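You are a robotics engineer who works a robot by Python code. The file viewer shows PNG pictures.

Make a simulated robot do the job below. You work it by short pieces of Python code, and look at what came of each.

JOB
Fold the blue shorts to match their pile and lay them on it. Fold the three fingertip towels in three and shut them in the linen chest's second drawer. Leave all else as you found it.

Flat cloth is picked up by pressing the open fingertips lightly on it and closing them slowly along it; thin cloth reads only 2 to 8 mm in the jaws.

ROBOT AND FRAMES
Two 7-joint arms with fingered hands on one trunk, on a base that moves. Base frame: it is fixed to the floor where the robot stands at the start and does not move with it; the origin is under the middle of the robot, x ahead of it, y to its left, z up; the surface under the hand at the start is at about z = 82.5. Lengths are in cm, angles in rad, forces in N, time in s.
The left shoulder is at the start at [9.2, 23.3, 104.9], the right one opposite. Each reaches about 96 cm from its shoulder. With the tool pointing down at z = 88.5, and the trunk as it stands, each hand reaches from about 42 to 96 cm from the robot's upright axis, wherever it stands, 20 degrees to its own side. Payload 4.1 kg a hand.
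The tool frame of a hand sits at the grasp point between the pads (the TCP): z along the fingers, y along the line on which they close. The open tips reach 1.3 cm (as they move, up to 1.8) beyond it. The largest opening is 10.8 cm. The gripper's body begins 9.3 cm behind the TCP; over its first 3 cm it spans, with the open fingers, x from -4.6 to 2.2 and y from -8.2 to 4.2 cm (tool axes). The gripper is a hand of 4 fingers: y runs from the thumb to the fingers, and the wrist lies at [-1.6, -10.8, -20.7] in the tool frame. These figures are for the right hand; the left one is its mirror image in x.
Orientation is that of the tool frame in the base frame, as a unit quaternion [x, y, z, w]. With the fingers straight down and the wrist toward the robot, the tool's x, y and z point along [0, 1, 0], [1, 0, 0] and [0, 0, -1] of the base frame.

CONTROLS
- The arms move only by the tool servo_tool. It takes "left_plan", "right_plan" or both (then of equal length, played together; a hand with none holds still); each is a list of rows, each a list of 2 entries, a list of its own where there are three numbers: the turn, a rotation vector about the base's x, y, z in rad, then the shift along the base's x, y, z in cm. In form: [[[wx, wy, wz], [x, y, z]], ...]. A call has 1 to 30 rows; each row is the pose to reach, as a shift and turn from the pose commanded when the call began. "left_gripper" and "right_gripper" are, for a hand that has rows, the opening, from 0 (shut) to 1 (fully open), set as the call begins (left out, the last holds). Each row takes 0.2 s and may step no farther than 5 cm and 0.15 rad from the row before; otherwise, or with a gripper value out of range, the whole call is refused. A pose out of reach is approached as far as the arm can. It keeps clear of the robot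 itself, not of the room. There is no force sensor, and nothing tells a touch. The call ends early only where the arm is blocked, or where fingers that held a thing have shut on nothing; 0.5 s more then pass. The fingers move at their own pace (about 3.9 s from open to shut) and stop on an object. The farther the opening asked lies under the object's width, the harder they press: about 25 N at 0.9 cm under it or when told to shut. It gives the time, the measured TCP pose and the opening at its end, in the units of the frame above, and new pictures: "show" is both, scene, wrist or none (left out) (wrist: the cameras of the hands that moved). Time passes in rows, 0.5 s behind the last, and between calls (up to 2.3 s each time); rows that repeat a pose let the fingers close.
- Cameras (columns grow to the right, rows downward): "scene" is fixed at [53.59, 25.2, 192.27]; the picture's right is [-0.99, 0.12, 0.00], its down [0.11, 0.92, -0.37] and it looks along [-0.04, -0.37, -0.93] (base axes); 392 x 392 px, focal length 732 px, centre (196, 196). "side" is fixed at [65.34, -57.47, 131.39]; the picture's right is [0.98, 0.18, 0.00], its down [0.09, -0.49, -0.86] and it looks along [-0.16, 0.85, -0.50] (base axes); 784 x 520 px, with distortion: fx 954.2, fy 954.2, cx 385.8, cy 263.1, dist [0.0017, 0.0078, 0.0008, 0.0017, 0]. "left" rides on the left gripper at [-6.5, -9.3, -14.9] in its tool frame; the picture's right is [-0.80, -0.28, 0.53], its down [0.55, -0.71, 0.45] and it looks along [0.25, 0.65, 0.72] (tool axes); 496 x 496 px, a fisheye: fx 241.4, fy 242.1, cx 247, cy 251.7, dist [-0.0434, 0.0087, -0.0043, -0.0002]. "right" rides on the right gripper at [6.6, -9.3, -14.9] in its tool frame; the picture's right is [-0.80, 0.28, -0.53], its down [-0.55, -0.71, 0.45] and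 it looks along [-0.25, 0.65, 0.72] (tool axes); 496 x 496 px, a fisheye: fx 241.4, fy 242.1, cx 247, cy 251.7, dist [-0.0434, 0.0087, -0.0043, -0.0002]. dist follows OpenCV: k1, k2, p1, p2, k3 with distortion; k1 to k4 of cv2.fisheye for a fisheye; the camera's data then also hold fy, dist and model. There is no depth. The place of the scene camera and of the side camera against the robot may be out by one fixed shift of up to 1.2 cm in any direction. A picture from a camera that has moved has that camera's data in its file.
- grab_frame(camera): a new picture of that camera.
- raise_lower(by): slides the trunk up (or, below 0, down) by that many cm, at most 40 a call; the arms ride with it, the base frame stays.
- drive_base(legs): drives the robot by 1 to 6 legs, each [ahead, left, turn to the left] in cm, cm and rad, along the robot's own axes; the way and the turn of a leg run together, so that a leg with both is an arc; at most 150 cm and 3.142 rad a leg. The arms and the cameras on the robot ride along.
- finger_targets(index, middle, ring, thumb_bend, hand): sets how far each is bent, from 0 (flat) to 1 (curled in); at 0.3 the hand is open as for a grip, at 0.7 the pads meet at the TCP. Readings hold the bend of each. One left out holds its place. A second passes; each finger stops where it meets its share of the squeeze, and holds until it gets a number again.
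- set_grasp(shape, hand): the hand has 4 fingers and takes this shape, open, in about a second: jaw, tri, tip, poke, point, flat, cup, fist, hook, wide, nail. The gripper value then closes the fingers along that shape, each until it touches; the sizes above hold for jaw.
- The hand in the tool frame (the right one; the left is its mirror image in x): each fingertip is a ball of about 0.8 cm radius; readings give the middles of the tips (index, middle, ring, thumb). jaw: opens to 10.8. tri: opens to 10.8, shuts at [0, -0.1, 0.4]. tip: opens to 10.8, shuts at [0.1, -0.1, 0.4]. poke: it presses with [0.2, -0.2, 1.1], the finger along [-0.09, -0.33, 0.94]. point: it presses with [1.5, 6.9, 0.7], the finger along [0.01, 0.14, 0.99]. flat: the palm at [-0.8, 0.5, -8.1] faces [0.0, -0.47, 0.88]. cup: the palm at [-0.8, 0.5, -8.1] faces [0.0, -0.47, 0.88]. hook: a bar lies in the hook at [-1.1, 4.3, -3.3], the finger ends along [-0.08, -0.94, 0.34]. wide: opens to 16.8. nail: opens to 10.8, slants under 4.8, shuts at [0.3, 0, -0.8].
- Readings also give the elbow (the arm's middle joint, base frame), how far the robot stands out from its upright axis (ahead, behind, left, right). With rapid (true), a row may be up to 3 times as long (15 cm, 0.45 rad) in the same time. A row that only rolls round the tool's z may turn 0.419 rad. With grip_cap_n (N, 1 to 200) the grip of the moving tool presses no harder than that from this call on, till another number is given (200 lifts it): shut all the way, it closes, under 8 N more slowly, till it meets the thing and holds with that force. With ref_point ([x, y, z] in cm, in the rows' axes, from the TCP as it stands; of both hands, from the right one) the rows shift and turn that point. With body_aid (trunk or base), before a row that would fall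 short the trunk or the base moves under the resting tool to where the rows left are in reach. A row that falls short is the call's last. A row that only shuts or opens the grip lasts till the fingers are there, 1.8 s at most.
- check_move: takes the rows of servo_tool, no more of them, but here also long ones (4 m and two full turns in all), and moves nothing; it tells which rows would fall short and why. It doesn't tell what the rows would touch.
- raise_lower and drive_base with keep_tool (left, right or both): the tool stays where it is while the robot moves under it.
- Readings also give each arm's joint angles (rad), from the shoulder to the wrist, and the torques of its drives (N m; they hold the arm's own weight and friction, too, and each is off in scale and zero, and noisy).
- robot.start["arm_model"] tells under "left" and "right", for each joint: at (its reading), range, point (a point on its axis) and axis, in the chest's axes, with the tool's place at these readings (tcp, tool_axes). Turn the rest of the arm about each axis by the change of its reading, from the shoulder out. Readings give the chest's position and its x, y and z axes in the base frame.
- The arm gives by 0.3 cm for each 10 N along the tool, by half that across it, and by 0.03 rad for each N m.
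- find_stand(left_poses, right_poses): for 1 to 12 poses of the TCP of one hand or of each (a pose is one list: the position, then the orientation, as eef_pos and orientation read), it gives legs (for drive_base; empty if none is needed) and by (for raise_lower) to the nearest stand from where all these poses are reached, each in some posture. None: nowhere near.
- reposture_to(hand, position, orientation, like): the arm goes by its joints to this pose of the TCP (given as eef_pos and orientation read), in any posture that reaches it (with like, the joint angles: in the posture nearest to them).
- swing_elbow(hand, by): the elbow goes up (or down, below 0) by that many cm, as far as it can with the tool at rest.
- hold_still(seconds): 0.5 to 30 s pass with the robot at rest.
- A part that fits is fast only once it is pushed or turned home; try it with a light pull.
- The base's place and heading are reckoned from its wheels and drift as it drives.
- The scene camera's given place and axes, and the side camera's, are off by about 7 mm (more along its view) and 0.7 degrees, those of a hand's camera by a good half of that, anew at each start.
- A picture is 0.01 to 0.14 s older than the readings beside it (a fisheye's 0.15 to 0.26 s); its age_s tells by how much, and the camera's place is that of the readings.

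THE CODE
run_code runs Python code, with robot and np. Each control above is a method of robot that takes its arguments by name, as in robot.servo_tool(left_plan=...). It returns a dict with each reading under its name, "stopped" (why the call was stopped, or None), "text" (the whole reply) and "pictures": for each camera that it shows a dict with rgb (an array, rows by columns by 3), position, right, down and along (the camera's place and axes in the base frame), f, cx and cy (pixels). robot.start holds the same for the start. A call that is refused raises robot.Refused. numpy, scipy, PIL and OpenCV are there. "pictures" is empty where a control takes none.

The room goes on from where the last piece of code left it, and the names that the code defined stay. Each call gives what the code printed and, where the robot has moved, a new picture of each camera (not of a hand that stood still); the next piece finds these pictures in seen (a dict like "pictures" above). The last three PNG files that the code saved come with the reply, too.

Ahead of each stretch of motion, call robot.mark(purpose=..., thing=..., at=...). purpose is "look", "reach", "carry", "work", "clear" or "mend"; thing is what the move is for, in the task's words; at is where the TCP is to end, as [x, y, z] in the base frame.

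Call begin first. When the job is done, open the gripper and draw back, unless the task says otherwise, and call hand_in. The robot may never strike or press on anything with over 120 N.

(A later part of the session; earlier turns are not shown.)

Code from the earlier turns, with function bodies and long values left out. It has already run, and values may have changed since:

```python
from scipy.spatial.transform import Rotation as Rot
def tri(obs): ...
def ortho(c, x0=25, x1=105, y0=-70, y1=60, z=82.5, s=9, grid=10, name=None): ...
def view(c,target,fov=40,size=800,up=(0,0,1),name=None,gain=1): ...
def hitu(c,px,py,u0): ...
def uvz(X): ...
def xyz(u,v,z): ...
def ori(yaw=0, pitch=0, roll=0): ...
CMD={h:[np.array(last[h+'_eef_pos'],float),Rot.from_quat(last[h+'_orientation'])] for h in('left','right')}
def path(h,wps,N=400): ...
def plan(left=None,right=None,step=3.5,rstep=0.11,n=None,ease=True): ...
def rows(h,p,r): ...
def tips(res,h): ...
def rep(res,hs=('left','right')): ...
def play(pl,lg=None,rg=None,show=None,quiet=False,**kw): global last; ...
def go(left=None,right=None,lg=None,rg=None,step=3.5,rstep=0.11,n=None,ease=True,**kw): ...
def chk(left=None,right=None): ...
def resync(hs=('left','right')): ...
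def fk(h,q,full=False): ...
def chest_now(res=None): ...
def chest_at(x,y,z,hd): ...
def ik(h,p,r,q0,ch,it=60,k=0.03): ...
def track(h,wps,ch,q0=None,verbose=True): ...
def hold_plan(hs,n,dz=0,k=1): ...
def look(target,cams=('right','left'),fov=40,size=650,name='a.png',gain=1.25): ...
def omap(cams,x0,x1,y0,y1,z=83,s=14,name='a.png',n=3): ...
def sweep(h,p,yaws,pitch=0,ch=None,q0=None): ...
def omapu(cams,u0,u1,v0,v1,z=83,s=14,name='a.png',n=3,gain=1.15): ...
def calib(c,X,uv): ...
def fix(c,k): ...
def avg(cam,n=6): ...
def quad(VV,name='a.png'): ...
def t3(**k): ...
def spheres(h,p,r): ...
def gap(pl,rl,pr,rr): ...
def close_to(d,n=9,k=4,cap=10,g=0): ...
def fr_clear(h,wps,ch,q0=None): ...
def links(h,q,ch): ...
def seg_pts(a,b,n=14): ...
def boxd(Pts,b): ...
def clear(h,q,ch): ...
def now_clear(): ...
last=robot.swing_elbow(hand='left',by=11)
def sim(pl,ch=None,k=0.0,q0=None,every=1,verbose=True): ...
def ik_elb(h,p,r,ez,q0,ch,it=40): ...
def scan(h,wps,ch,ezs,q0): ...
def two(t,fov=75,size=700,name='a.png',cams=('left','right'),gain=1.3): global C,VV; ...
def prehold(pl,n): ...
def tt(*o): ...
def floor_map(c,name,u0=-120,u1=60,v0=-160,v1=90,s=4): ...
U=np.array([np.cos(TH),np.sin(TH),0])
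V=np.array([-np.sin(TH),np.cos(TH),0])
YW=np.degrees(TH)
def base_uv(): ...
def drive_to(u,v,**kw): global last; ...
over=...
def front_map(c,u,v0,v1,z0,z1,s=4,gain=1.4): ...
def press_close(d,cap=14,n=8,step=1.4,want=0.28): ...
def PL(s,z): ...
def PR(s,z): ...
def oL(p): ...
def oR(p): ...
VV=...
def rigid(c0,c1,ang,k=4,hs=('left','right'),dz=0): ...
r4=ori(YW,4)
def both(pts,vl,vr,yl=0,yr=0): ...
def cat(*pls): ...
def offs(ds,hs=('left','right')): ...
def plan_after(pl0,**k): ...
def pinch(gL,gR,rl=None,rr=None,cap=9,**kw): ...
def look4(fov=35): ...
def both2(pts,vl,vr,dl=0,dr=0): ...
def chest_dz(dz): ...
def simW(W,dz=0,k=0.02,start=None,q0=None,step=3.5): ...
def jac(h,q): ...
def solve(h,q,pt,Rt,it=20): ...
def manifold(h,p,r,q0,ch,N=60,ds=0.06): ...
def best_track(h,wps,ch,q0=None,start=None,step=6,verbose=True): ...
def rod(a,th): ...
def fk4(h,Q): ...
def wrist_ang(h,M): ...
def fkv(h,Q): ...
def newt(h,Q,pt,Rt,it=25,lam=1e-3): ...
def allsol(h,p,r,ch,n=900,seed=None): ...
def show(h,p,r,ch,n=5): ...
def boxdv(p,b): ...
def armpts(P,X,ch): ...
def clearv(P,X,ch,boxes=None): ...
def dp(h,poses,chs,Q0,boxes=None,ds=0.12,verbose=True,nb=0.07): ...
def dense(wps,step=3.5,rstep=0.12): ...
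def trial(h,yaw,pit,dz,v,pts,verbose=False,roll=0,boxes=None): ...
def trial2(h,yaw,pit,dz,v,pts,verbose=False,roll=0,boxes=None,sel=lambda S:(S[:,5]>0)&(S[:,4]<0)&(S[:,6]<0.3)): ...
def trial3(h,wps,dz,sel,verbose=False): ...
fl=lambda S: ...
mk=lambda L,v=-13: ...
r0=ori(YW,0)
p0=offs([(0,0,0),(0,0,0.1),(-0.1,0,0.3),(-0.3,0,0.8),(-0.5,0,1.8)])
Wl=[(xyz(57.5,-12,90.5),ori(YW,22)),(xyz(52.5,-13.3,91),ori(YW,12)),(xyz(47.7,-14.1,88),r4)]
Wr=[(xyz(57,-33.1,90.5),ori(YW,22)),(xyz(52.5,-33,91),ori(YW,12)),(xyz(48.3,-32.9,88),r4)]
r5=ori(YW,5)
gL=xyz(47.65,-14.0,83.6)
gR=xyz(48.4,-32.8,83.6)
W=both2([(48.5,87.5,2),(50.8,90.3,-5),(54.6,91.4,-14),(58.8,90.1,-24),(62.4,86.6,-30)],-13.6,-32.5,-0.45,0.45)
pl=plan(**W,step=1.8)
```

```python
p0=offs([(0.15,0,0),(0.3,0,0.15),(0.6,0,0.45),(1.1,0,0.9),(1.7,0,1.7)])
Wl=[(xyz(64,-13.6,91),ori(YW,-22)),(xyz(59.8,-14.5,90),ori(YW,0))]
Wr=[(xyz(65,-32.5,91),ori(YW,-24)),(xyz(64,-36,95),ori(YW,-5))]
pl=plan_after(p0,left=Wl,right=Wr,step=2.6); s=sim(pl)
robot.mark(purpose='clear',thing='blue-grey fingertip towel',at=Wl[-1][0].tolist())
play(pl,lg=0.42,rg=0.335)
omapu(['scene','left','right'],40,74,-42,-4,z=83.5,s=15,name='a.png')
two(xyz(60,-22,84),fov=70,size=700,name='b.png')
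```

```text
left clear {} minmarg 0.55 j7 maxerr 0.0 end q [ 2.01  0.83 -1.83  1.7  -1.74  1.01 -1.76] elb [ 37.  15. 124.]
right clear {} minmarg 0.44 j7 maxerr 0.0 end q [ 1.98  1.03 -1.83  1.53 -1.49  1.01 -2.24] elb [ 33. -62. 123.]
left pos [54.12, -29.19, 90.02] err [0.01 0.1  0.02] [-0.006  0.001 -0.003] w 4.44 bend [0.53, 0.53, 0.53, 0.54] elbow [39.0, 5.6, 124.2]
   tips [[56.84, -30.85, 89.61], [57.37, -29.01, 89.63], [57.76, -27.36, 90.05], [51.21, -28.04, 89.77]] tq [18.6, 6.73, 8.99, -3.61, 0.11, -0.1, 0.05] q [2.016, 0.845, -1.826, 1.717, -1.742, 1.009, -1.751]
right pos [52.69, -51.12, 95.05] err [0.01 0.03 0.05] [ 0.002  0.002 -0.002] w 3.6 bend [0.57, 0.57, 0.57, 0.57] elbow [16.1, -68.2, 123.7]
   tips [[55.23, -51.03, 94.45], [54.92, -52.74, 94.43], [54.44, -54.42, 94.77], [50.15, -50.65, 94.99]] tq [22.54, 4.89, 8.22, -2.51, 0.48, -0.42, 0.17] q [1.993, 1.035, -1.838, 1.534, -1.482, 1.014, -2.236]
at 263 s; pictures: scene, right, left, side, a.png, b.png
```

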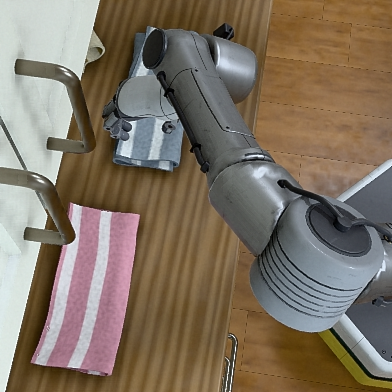

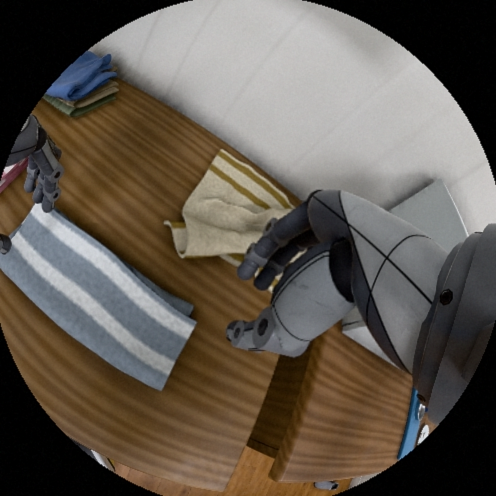

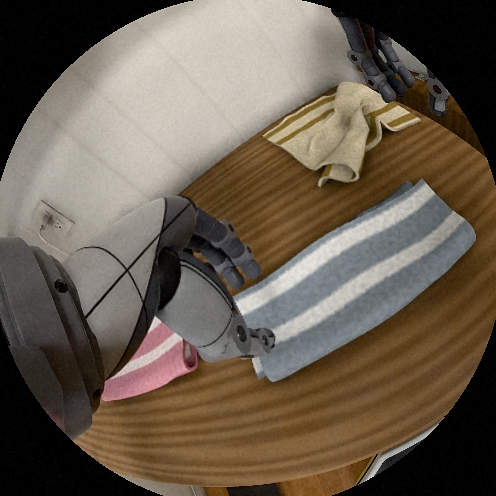

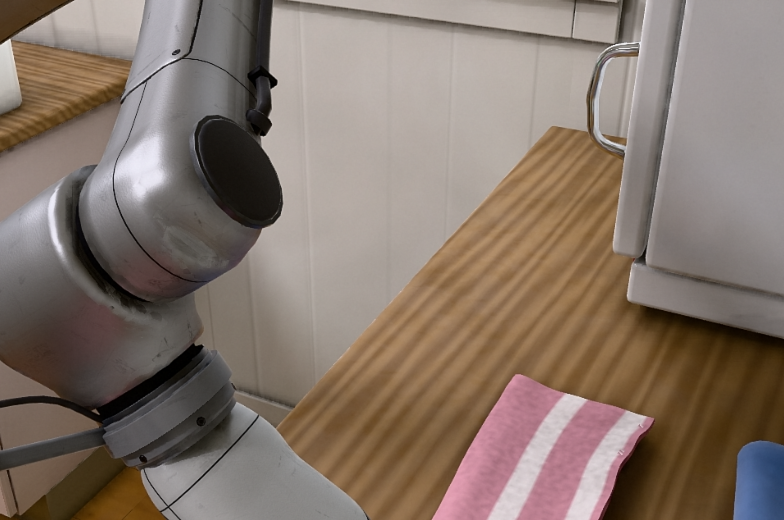

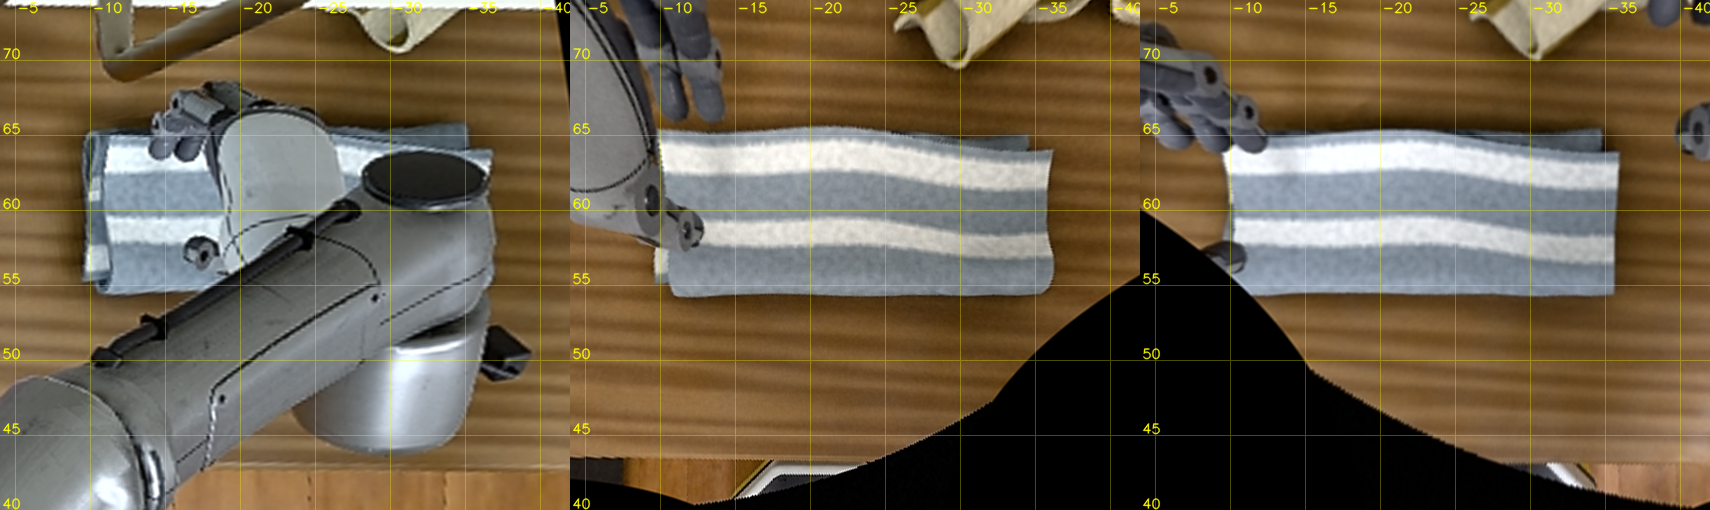

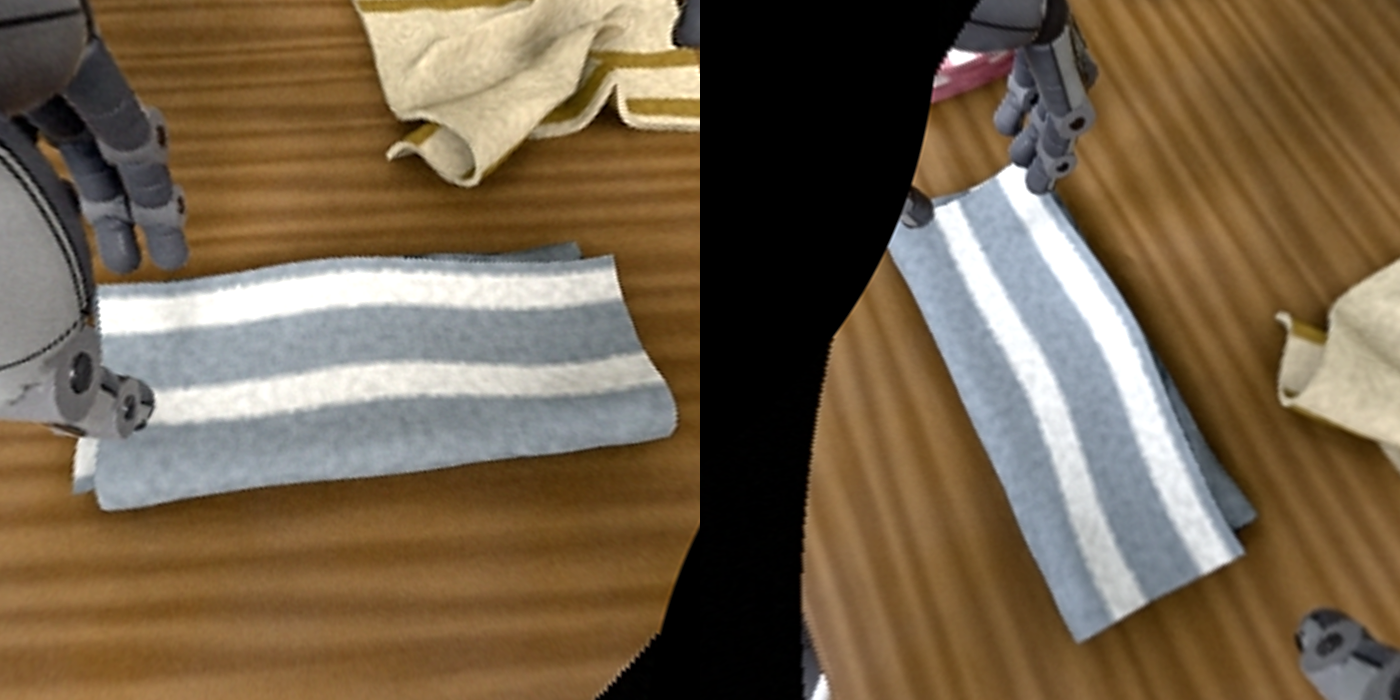

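```python
pB=xyz(59.8,-20.5,84.2)
Wl=[(xyz(59.8,-19.5,88.5),r0),(pB,r0)]; Wr=[(xyz(67,-40,95),ori(YW,-2)),(xyz(69,-43.5,94),ori(YW,0))]
r=chk(Wl,Wr); pl=plan(Wl,Wr,step=1.8); s=sim(pl); print(gap(*Wl[-1],*Wr[-1]))
robot.mark(purpose='reach',thing='blue-grey fingertip towel',at=pB.tolist())
play(pl)
```

```text
every row is in reach
left fingertips at the last pose, as now bent (base frame): [[55.3, -36.6, 83.8], [55.9, -34.8, 83.8], [56.4, -33.1, 84.2], [49.7, -33.9, 83.9]]
right fingertips at the last pose, as now bent (base frame): [[58.3, -59.5, 93.6], [57.9, -61.3, 93.6], [57.5, -63.0, 94.0], [53.1, -59.2, 93.7]]
left clear {} minmarg 0.73 j3 maxerr 0.0 end q [ 1.96  0.64 -1.84  1.62 -1.82  1.   -1.61] elb [ 40.   9. 121.]
right clear {'oven': 7.1} minmarg 0.60 j7 maxerr 0.0 end q [ 1.9   1.11 -1.84  1.42 -1.51  0.89 -2.4 ] elb [ 32. -65. 121.]
11.434903065542649
left pos [52.63, -35.07, 84.61] err [0.05 0.03 0.41] [-0.006 -0.005 -0.003] w 4.51 bend [0.54, 0.53, 0.53, 0.53] elbow [40.6, -1.3, 121.3]
   tips [[55.35, -36.61, 84.2], [55.82, -34.94, 84.17], [56.27, -33.24, 84.66], [49.72, -33.92, 84.34]] tq [15.21, 4.69, 6.38, -1.79, 0.78, -0.19, 0.07] q [1.955, 0.654, -1.822, 1.642, -1.833, 1.014, -1.599]
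right pos [55.68, -59.67, 94.02] err [0.08 0.01 0.02] [-0.002  0.006  0.005] w 3.6 bend [0.57, 0.57, 0.57, 0.57] elbow [14.5, -71.0, 121.4]
   tips [[58.26, -59.58, 93.62], [57.97, -61.29, 93.63], [57.46, -62.96, 93.97], [53.15, -59.22, 93.74]] tq [22.25, 4.33, 8.6, -2.62, 0.51, -0.58, 0.12] q [1.908, 1.11, -1.845, 1.424, -1.515, 0.895, -2.402]
at 266 s; pictures: scene, right, left, side
```

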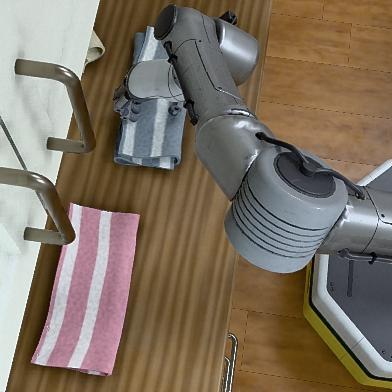

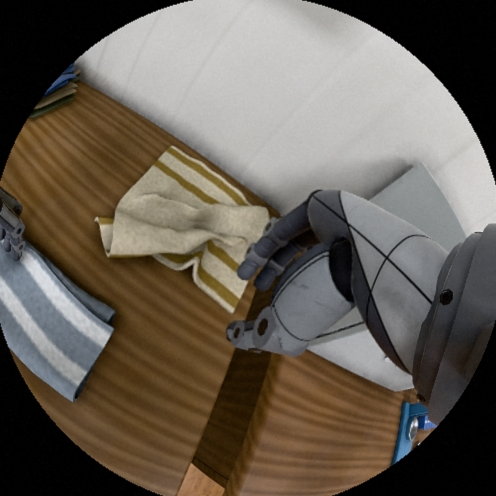

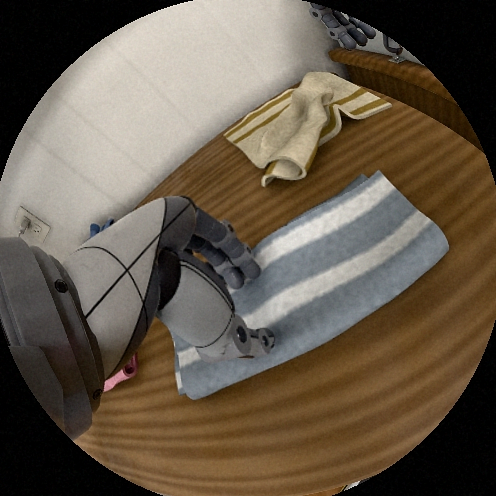

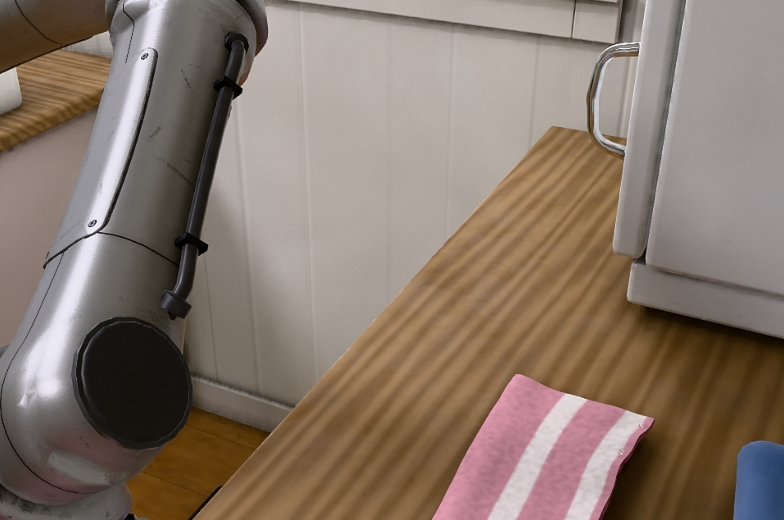

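```python
Wl=[(xyz(54.5,-18.5,84.28),r0),(xyz(51.2,-13.5,84.28),r0),(xyz(50.6,-2,84.28),r0),(xyz(50.6,13.5,84.28),r0)]
pl=plan(left=Wl,step=2.5); s=sim(pl); r=chk(left=Wl)
robot.mark(purpose='carry',thing='blue-grey fingertip towel',at=Wl[-1][0].tolist())
play(pl); now_clear()
omapu(['scene'],38,76,-12,32,z=83.5,s=15,name='a.png')
omapu(['right'],64,98,-52,-18,z=82.8,s=26,name='b.png',n=4)
```

```text
left clear {} minmarg 0.37 j4 maxerr 0.0 end q [ 2.    1.55 -2.14  2.06 -1.91  0.74 -2.07] elb [ 19.  36. 121.]
every row is in reach
left fingertips at the last pose, as now bent (base frame): [[55.1, -1.3, 83.9], [55.6, 0.4, 83.9], [56.2, 2.1, 84.3], [49.5, 1.3, 84.0]]
left pos [52.39, 0.06, 84.6] err [ 0.02 -0.07  0.32] [-0.008 -0.003  0.   ] w 4.58 bend [0.53, 0.53, 0.53, 0.53] elbow [26.9, 30.0, 120.6]
   tips [[55.05, -1.62, 84.15], [55.59, 0.18, 84.24], [56.02, 1.9, 84.64], [49.48, 1.2, 84.33]] tq [8.48, -3.48, 5.39, -2.56, -0.29, 0.57, -0.12] q [2.026, 1.567, -2.154, 2.073, -1.899, 0.744, -2.077]
left {}
right {'oven': 7.5}
at 270 s; pictures: scene, left, side, a.png, b.png
```

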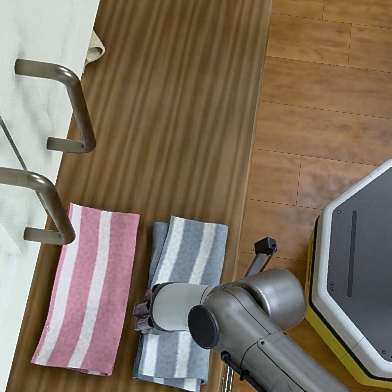

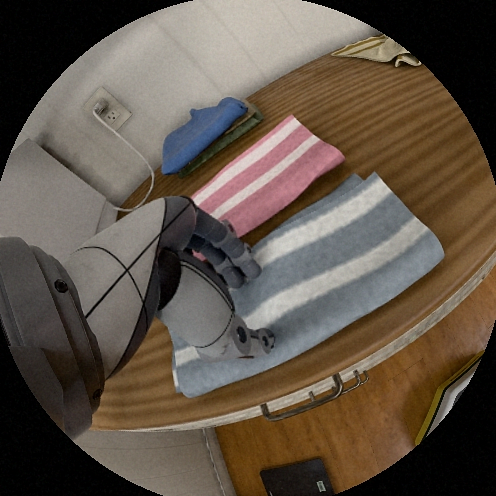

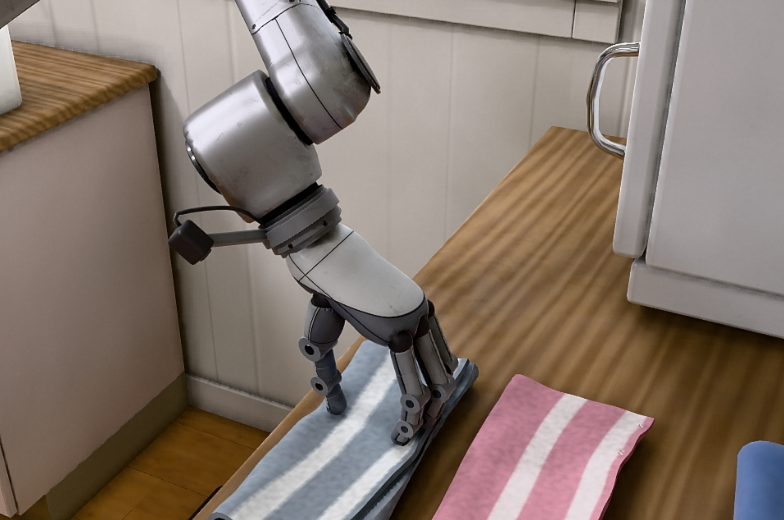

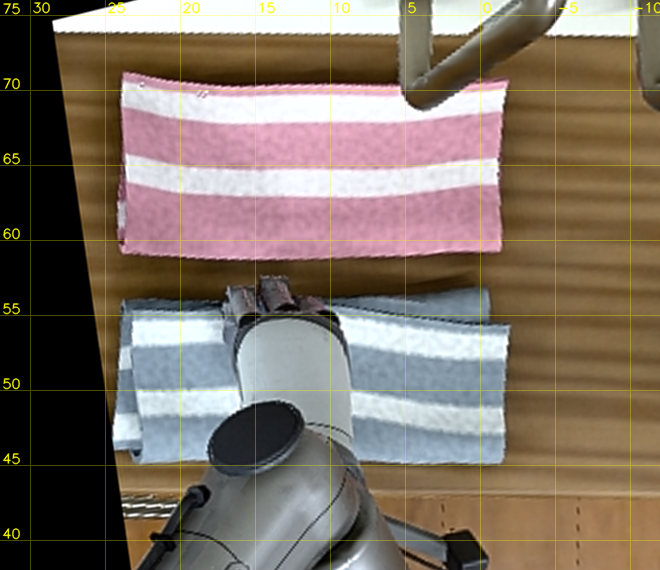

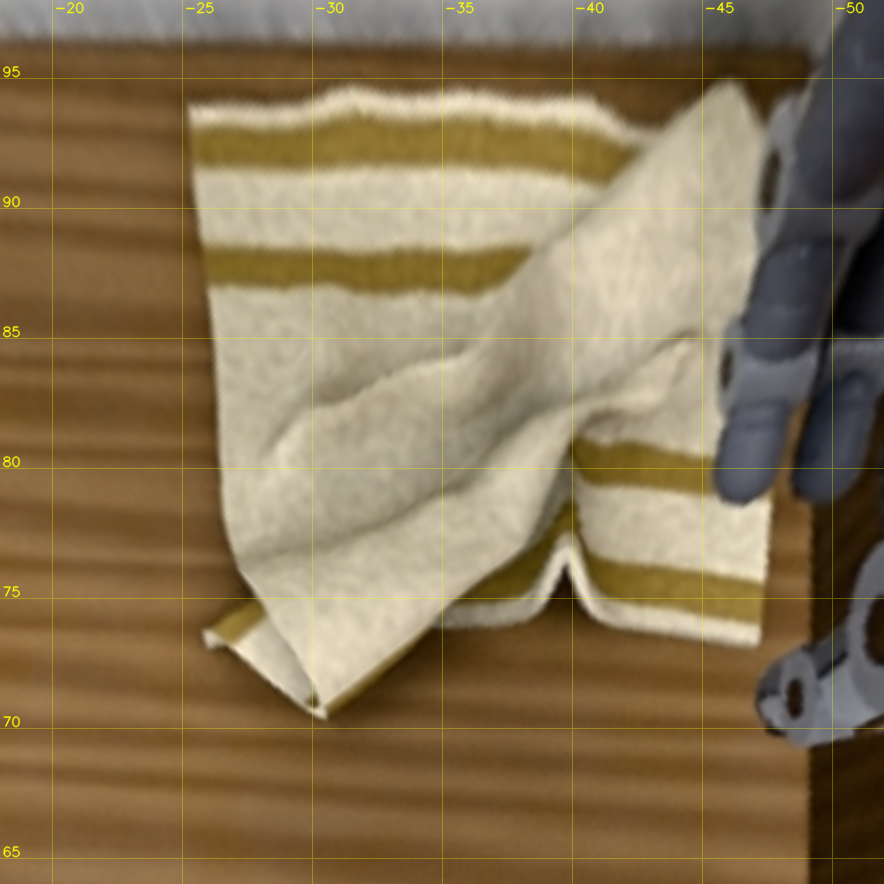

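```python
rl=ori(YW-25,5); rr=ori(YW,5)
gL=xyz(71.5,-25.5,90); gR=xyz(74.8,-44.2,88.5)
Wl=[(CMD['left'][0]+[0,0,4.5],r0),(xyz(60,-6,94),ori(YW-10,3)),(gL,rl)]
Wr=[(xyz(69.5,-43.6,93.6),ori(YW,0)),(xyz(72.5,-44,91.5),ori(YW,3)),(gR,rr)]
r=chk(Wl,Wr); pl=plan(Wl,Wr,step=3.8); s=sim(pl); print(gap(gL,rl,gR,rr))
if 'short' not in r['text']:
    robot.mark(purpose='reach',thing='yellow fingertip towel',at=gL.tolist())
    play(pl,lg=0.28,rg=0.35); now_clear()
    over('a.png',z=82.8,half=9,s=38)
    two(xyz(73.5,-28,83.5),fov=30,size=800,name='b.png')
```

```text
every row is in reach
left fingertips at the last pose, as now bent (base frame): [[64.4, -45.4, 89.8], [65.7, -44.0, 89.8], [66.8, -42.6, 90.2], [60.5, -40.6, 89.4]]
right fingertips at the last pose, as now bent (base frame): [[63.7, -61.7, 88.3], [63.4, -63.5, 88.3], [62.9, -65.2, 88.7], [58.6, -61.4, 88.0]]
left clear {} minmarg 0.42 j3 maxerr 0.0 end q [ 1.88  0.57 -1.81  1.14 -1.43  0.69 -2.54] elb [ 41.   7. 118.]
right clear {'oven': 2.6} minmarg 0.58 j7 maxerr 0.0 end q [ 1.78  1.01 -1.86  1.27 -1.59  0.72 -2.4 ] elb [ 35. -63. 117.]
6.642586782077128
left pos [62.65, -42.85, 89.99] err [ 0.04  0.07 -0.01] [-0.005  0.003  0.003] w 3.11 bend [0.59, 0.59, 0.59, 0.59] elbow [41.6, -3.4, 118.3]
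   tips [[63.94, -44.94, 89.79], [65.07, -43.5, 89.76], [66.23, -42.15, 90.21], [60.92, -41.37, 89.48]] tq [21.56, 9.57, 8.75, -3.65, 0.7, -0.47, 0.1] q [1.885, 0.583, -1.791, 1.166, -1.456, 0.695, -2.515]
right pos [61.1, -61.84, 88.46] err [ 0.07  0.   -0.04] [-0.003 -0.001  0.   ] w 3.74 bend [0.56, 0.56, 0.56, 0.56] elbow [17.8, -70.2, 117.8]
   tips [[63.93, -61.73, 88.34], [63.5, -63.52, 88.32], [62.98, -65.19, 88.71], [58.48, -61.33, 87.93]] tq [25.03, 6.81, 8.0, -2.38, 0.44, -0.77, 0.17] q [1.792, 1.021, -1.85, 1.293, -1.618, 0.731, -2.37]
left {}
right {'oven': 2.9}
at 274 s; pictures: scene, right, left, side, a.png, b.png
```

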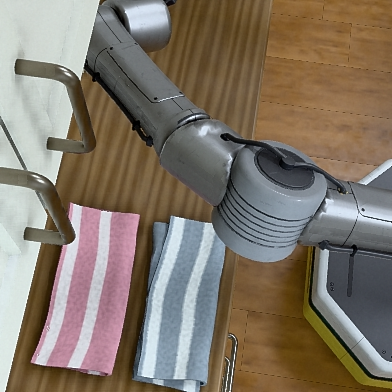

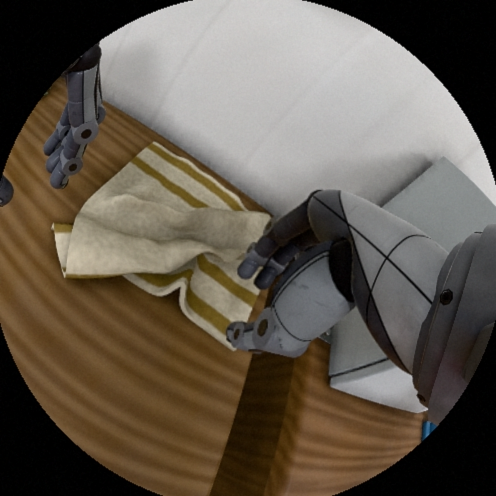

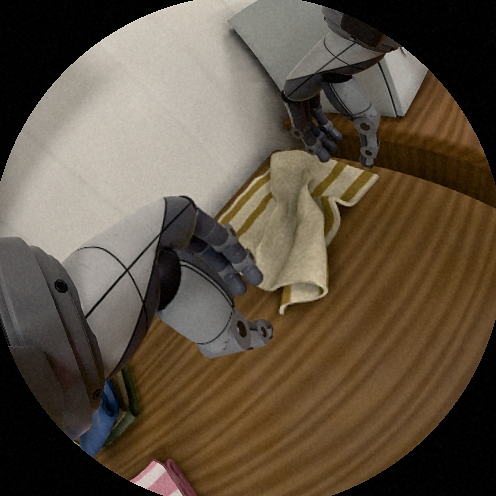

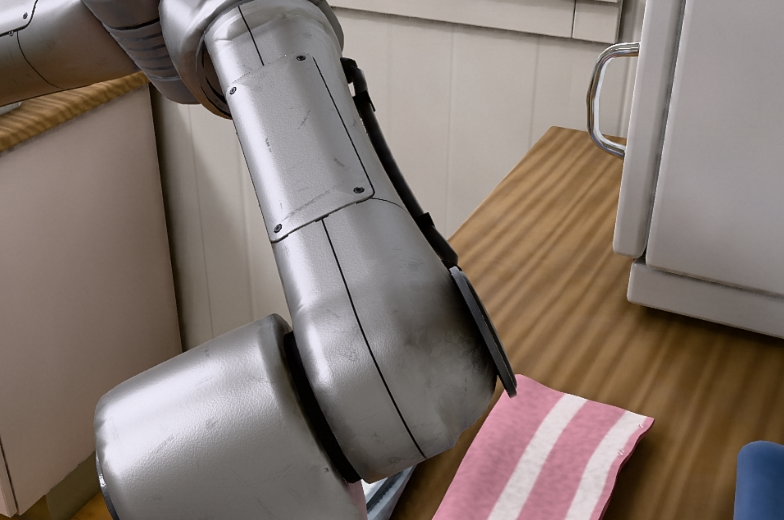

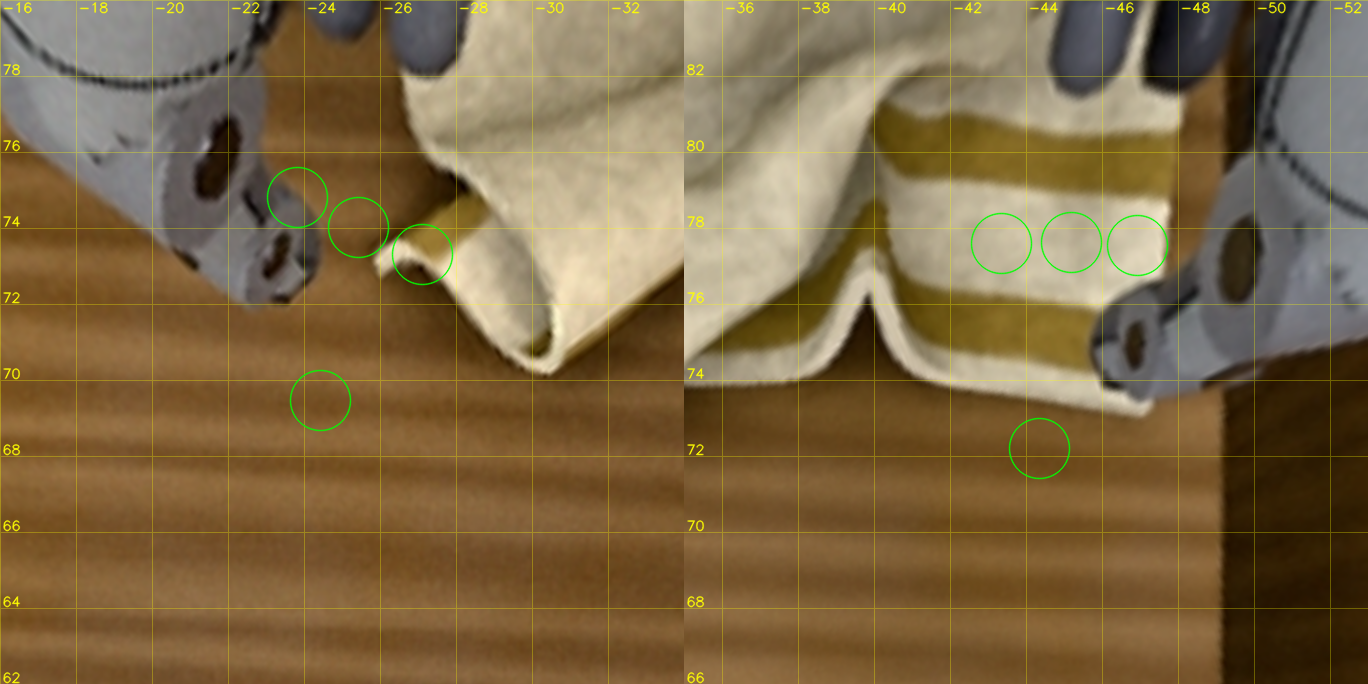

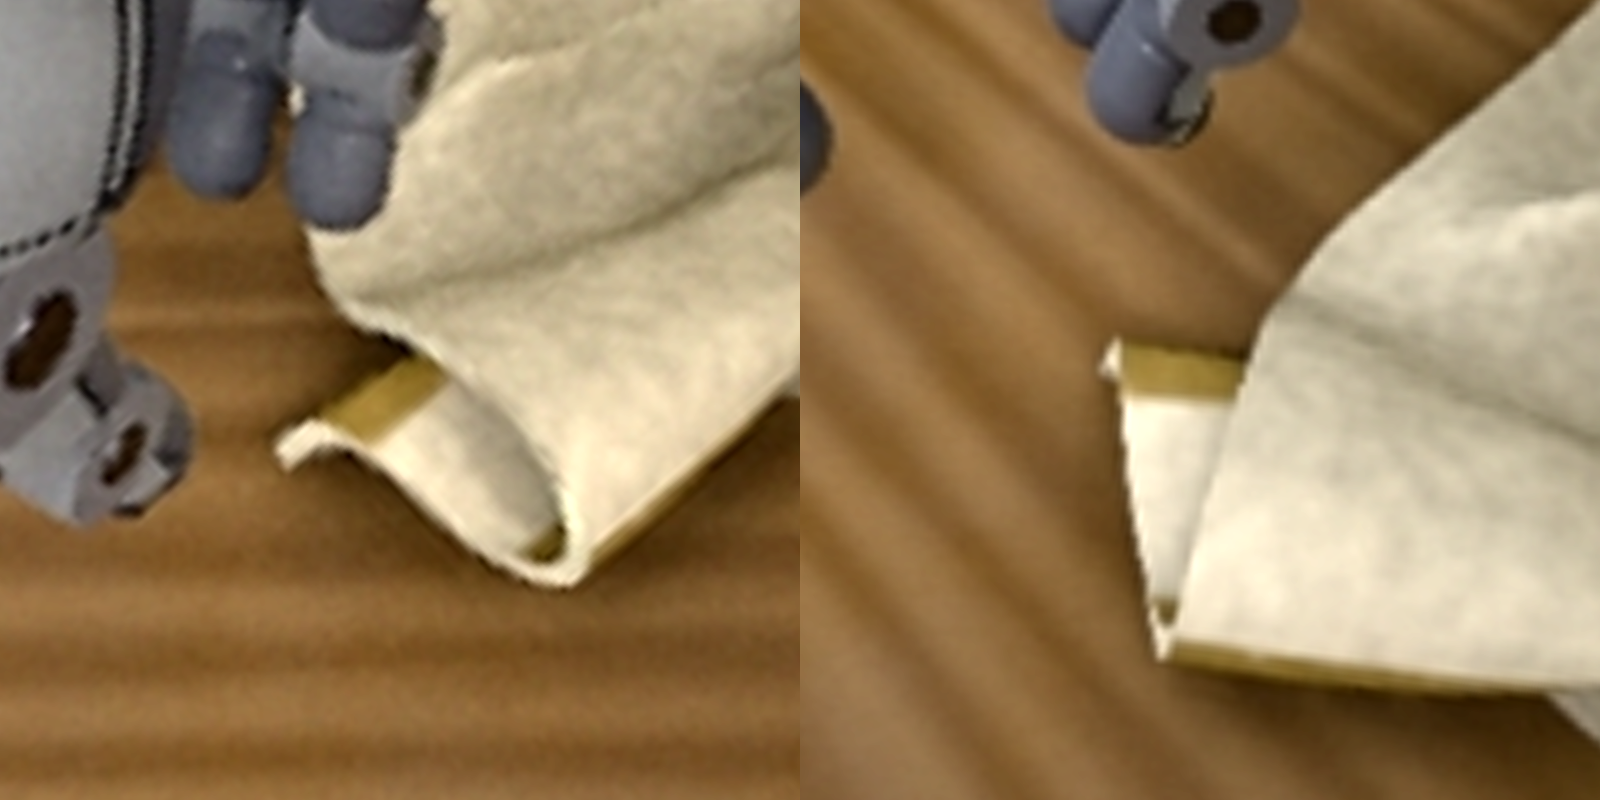

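```python
for n,a,b in [('tip',(286,466),(308,377)),('apex',(320,422),(318,343)),('stripe',(372,441),(322,397)),('inner',(527,560),(353,603)),('nose',(578,572),(364,657)),('crease',(362,310),(487,288))]:
    print(n,t3(left=a,right=b))
# overlying edge: intersect left-view edge rays with right-view edge curve
Redge=np.array([(372,650),(385,590),(410,490),(440,385),(465,320),(490,285)],float); Rd=np.vstack([np.linspace(Redge[i],Redge[i+1],20) for i in range(len(Redge)-1)])
for a in [(410,338),(450,370),(500,415),(545,465),(568,510)]:
    best=min((tri([(VV['left'],*a),(VV['right'],*b)]) for b in Rd),key=lambda t:abs(t[1].sum()-0.3)); print(a,uvz(best[0]).round(1),best[1])
Lk={k:uvz(v).round(1) for k,v in links('right',last['right_joint angles'],chest_now()).items()}; print(Lk)
for yaw in(0,-10,-18):
    print(yaw); simW(dict(right=[(xyz(75.1,-44.2,83.7),ori(YW+yaw,5))]),k=0)
```

```text
tip (array([ 73.3, -26. ,  82.2]), array([0.08, 0.08]))
apex (array([ 73. , -26.6,  83.9]), array([0.11, 0.11]))
stripe (array([ 72.4, -27.4,  84. ]), array([0.03, 0.03]))
inner (array([ 70.8, -29.8,  82.8]), array([0.07, 0.07]))
nose (array([ 70.3, -30.6,  83. ]), array([0., 0.]))
crease (array([ 75.9, -27.4,  83.4]), array([0.24, 0.24]))
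(410, 338) [ 74.2 -28.3  84. ] [0.15 0.15]
(450, 370) [ 73.5 -28.8  84.5] [0.16 0.16]
(500, 415) [ 72.5 -29.5  84.6] [0.15 0.15]
(545, 465) [ 71.5 -30.1  84.5] [0.14 0.14]
(568, 510) [ 70.8 -30.5  83.8] [0.14 0.14]
{'sh': array([  5.2, -43.1, 105.3]), 'elbow': array([ 35.3, -63.4, 117.7]), 'fstart': array([ 37. , -65.7, 119. ]), 'fend': array([ 65.2, -50.4, 111.5]), 'wrist': array([ 61.8, -45.7, 108.4]), 'flange': array([ 65.6, -45.7, 104.3]), 'tcp': array([ 74.6, -44.1,  88.8]), 'ax4': array([-0. ,  0.5,  0.9]), 'ax6': array([-0.5,  0.7, -0.5])}
0
right clear {'oven': 2.4} minmarg 0.65 j7 maxerr 0.0 end q [ 1.72  0.98 -1.87  1.27 -1.67  0.66 -2.32] elb [ 37. -63. 115.]
-10
right clear {'oven': 3.7} minmarg 0.64 j3 maxerr 0.0 end q [ 1.78  0.93 -1.92  1.28 -1.76  0.76 -2.05] elb [ 37. -61. 116.]
-18
right clear {'oven': 3.4} minmarg 0.62 j3 maxerr 0.0 end q [ 1.8   0.89 -1.95  1.27 -1.8   0.85 -1.89] elb [ 38. -59. 117.]
at 274 s; pictures: none, as the robot has not moved
```

```python
aa=np.cos(np.radians(-33))*U+np.sin(np.radians(-33))*V
E=xyz(72.65,-27.05,0); rl=ori(YW-33,30); rr=ori(YW-6,5)
L0=E-0.2*aa+[0,0,84.62]; gR=xyz(75.15,-44.3,83.58)
Wl=[(E-1.6*aa+[0,0,87],ori(YW-31,24)),(E-1.0*aa+[0,0,85.2],rl),(L0,rl)]
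Wr=[(xyz(75.0,-44.3,86.8),ori(YW-4,5)),(xyz(75.15,-44.3,85),rr),(gR,rr)]
r=chk(Wl,Wr); pl=plan(Wl,Wr,step=1.3,rstep=0.09); s=sim(pl)
robot.mark(purpose='reach',thing='yellow fingertip towel',at=L0.tolist())
play(pl,lg=0.2); now_clear()
print([uvz(t).round(2) for t in tips(last,'left')],[uvz(t).round(2) for t in tips(last,'right')])
look({'left':xyz(73,-27.3,83.8),'right':xyz(73,-27.3,83.8),'left2':gR,'right2':gR},fov=28,size=600,name='a.png')
```

```text
every row is in reach
left fingertips at the last pose, as now bent (base frame): [[64.1, -46.6, 85.4], [65.5, -45.4, 85.4], [66.7, -44.0, 85.7], [62.1, -43.0, 83.2]]
right fingertips at the last pose, as now bent (base frame): [[64.1, -62.2, 83.4], [63.6, -63.9, 83.4], [62.9, -65.6, 83.8], [58.8, -61.3, 83.0]]
left clear {'counter': 7.3} minmarg 0.25 j5 maxerr 0.0 end q [ 1.71  0.64 -1.67  1.47 -2.61  0.5  -1.65] elb [ 42.  11. 113.]
right clear {'oven': 2.7} minmarg 0.63 j7 maxerr 0.0 end q [ 1.75  0.95 -1.9   1.27 -1.73  0.72 -2.16] elb [ 37. -62. 116.]
left pos [63.13, -44.43, 84.73] err [-0.07  0.13  0.11] [-0.001  0.006 -0.003] w 2.2 bend [0.63, 0.63, 0.62, 0.62] elbow [43.5, 0.5, 112.5]
   tips [[63.67, -46.4, 85.26], [65.05, -45.06, 85.31], [66.28, -43.81, 85.62], [62.21, -43.22, 83.51]] tq [20.12, 7.28, 9.04, -2.44, -0.38, -0.08, -0.01] q [1.7, 0.648, -1.658, 1.478, -2.588, 0.501, -1.676]
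right pos [61.37, -61.97, 83.99] err [0.03 0.06 0.41] [0.005 0.006 0.004] w 3.81 bend [0.56, 0.56, 0.56, 0.56] elbow [19.6, -69.2, 116.2]
   tips [[64.2, -62.14, 83.85], [63.59, -63.88, 83.82], [62.9, -65.49, 84.2], [58.81, -61.19, 83.48]] tq [18.87, 4.27, 5.16, -1.02, 0.2, -0.09, 0.11] q [1.754, 0.962, -1.888, 1.276, -1.719, 0.73, -2.175]
left {'counter': 7.7}
right {'oven': 3.9}
[array([ 73.41, -28.59,  85.26]), array([ 74.4 , -26.95,  85.31]), array([ 75.27, -25.43,  85.62]), array([ 71.19, -25.9 ,  83.51])] [array([ 77.94, -43.68,  83.85]), array([ 77.8 , -45.52,  83.82]), array([ 77.55, -47.25,  84.2 ]), array([ 72.49, -44.14,  83.48])]
at 276 s; pictures: scene, right, left, side, a.png
```

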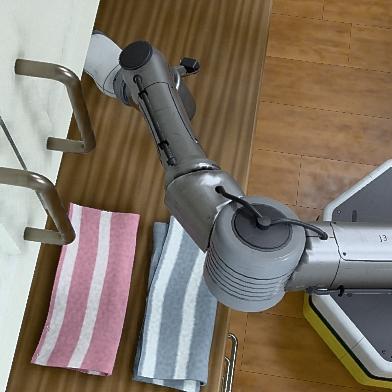

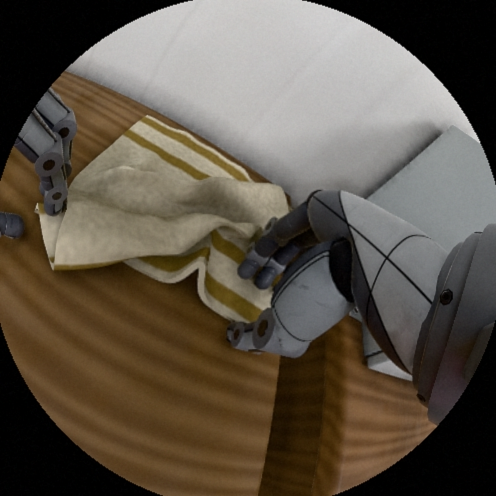

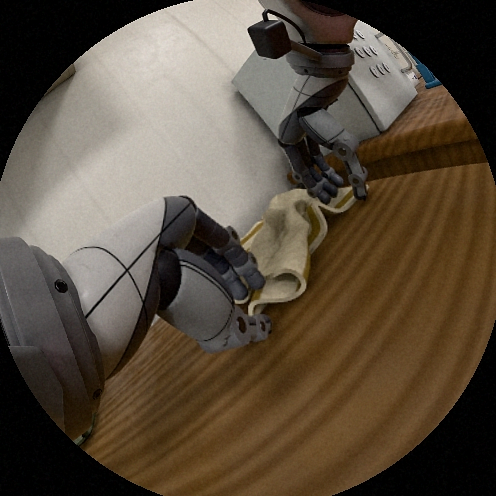

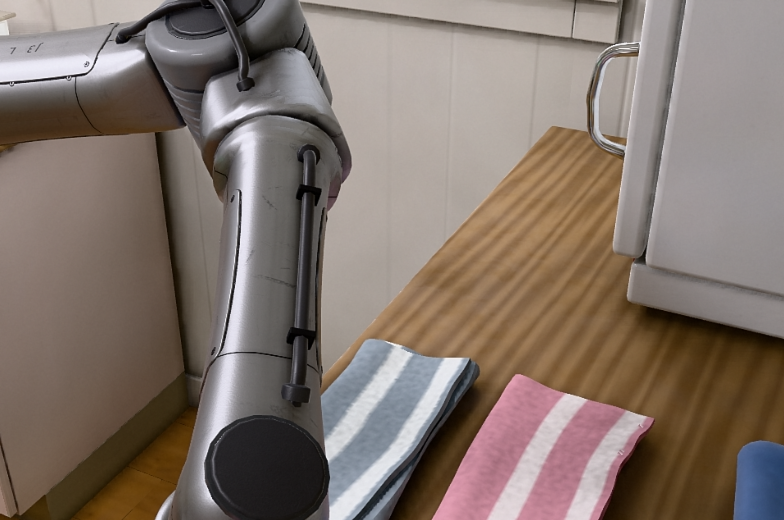

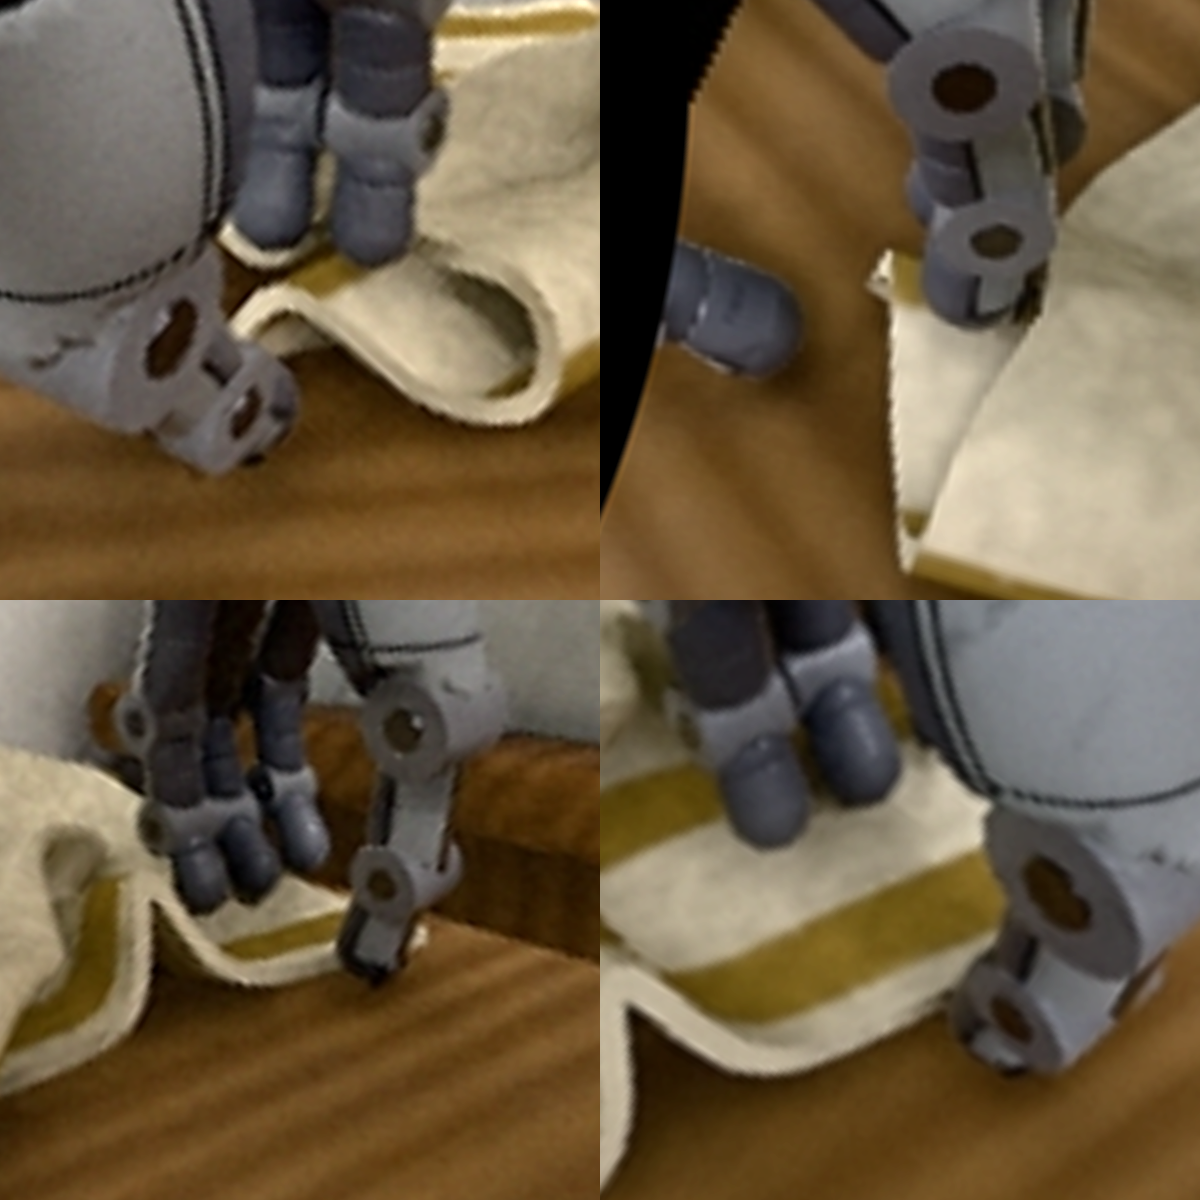

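```python
L1=E+1.25*aa+[0,0,84.03]
pl=plan(left=[(E+0.5*aa+[0,0,84.5],rl),(E+1.0*aa+[0,0,84.25],rl),(L1,rl)],n=4,ease=False)
p,r_=pl['left']; pl={'left':(np.vstack([p]+[p[-1:]]*4),Rot.concatenate([rl]*8)),'right':hold_plan(['right'],8)['right']}
robot.mark(purpose='reach',thing='yellow fingertip towel',at=L1.tolist())
play(pl,lg=0,rg=0,grip_cap_n=10)
print([uvz(t).round(2) for t in tips(last,'left')],[uvz(t).round(2) for t in tips(last,'right')])
look({'left':xyz(73.3,-27.5,83.8),'right':xyz(73.3,-27.5,83.8),'left2':gR,'right2':gR},fov=28,size=600,name='a.png')
```

```text
left pos [64.11, -45.52, 84.22] err [-0.06  0.12  0.19] [-0.001  0.006 -0.003] w 0.0 bend [0.67, 0.7, 0.71, 0.7] elbow [43.5, -1.0, 112.0]
   tips [[63.94, -46.79, 84.15], [65.33, -45.4, 83.97], [66.19, -43.88, 84.17], [63.76, -45.28, 83.51]] tq [19.45, 7.17, 8.65, -2.49, -0.48, 0.04, 0.08] q [1.7, 0.609, -1.67, 1.408, -2.574, 0.468, -1.688]
right pos [61.36, -61.92, 84.06] err [0.02 0.11 0.48] [0.005 0.006 0.004] w 0.0 bend [0.7, 0.71, 0.72, 0.7] elbow [19.7, -69.2, 116.2]
   tips [[61.93, -61.09, 83.71], [61.38, -62.83, 83.54], [60.37, -64.55, 84.08], [59.98, -61.42, 83.41]] tq [18.34, 4.5, 4.18, -0.68, 0.14, -0.08, 0.13] q [1.754, 0.962, -1.888, 1.274, -1.716, 0.731, -2.176]
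[array([ 73.77, -28.91,  84.15]), array([ 74.76, -27.21,  83.97]), array([ 75.2 , -25.52,  84.17]), array([ 73.21, -27.49,  83.51])] [array([ 75.48, -43.24,  83.71]), array([ 75.4 , -45.07,  83.54]), array([ 74.86, -46.99,  84.08]), array([ 73.68, -44.06,  83.41])]
at 278 s; pictures: scene, right, left, side, a.png
```

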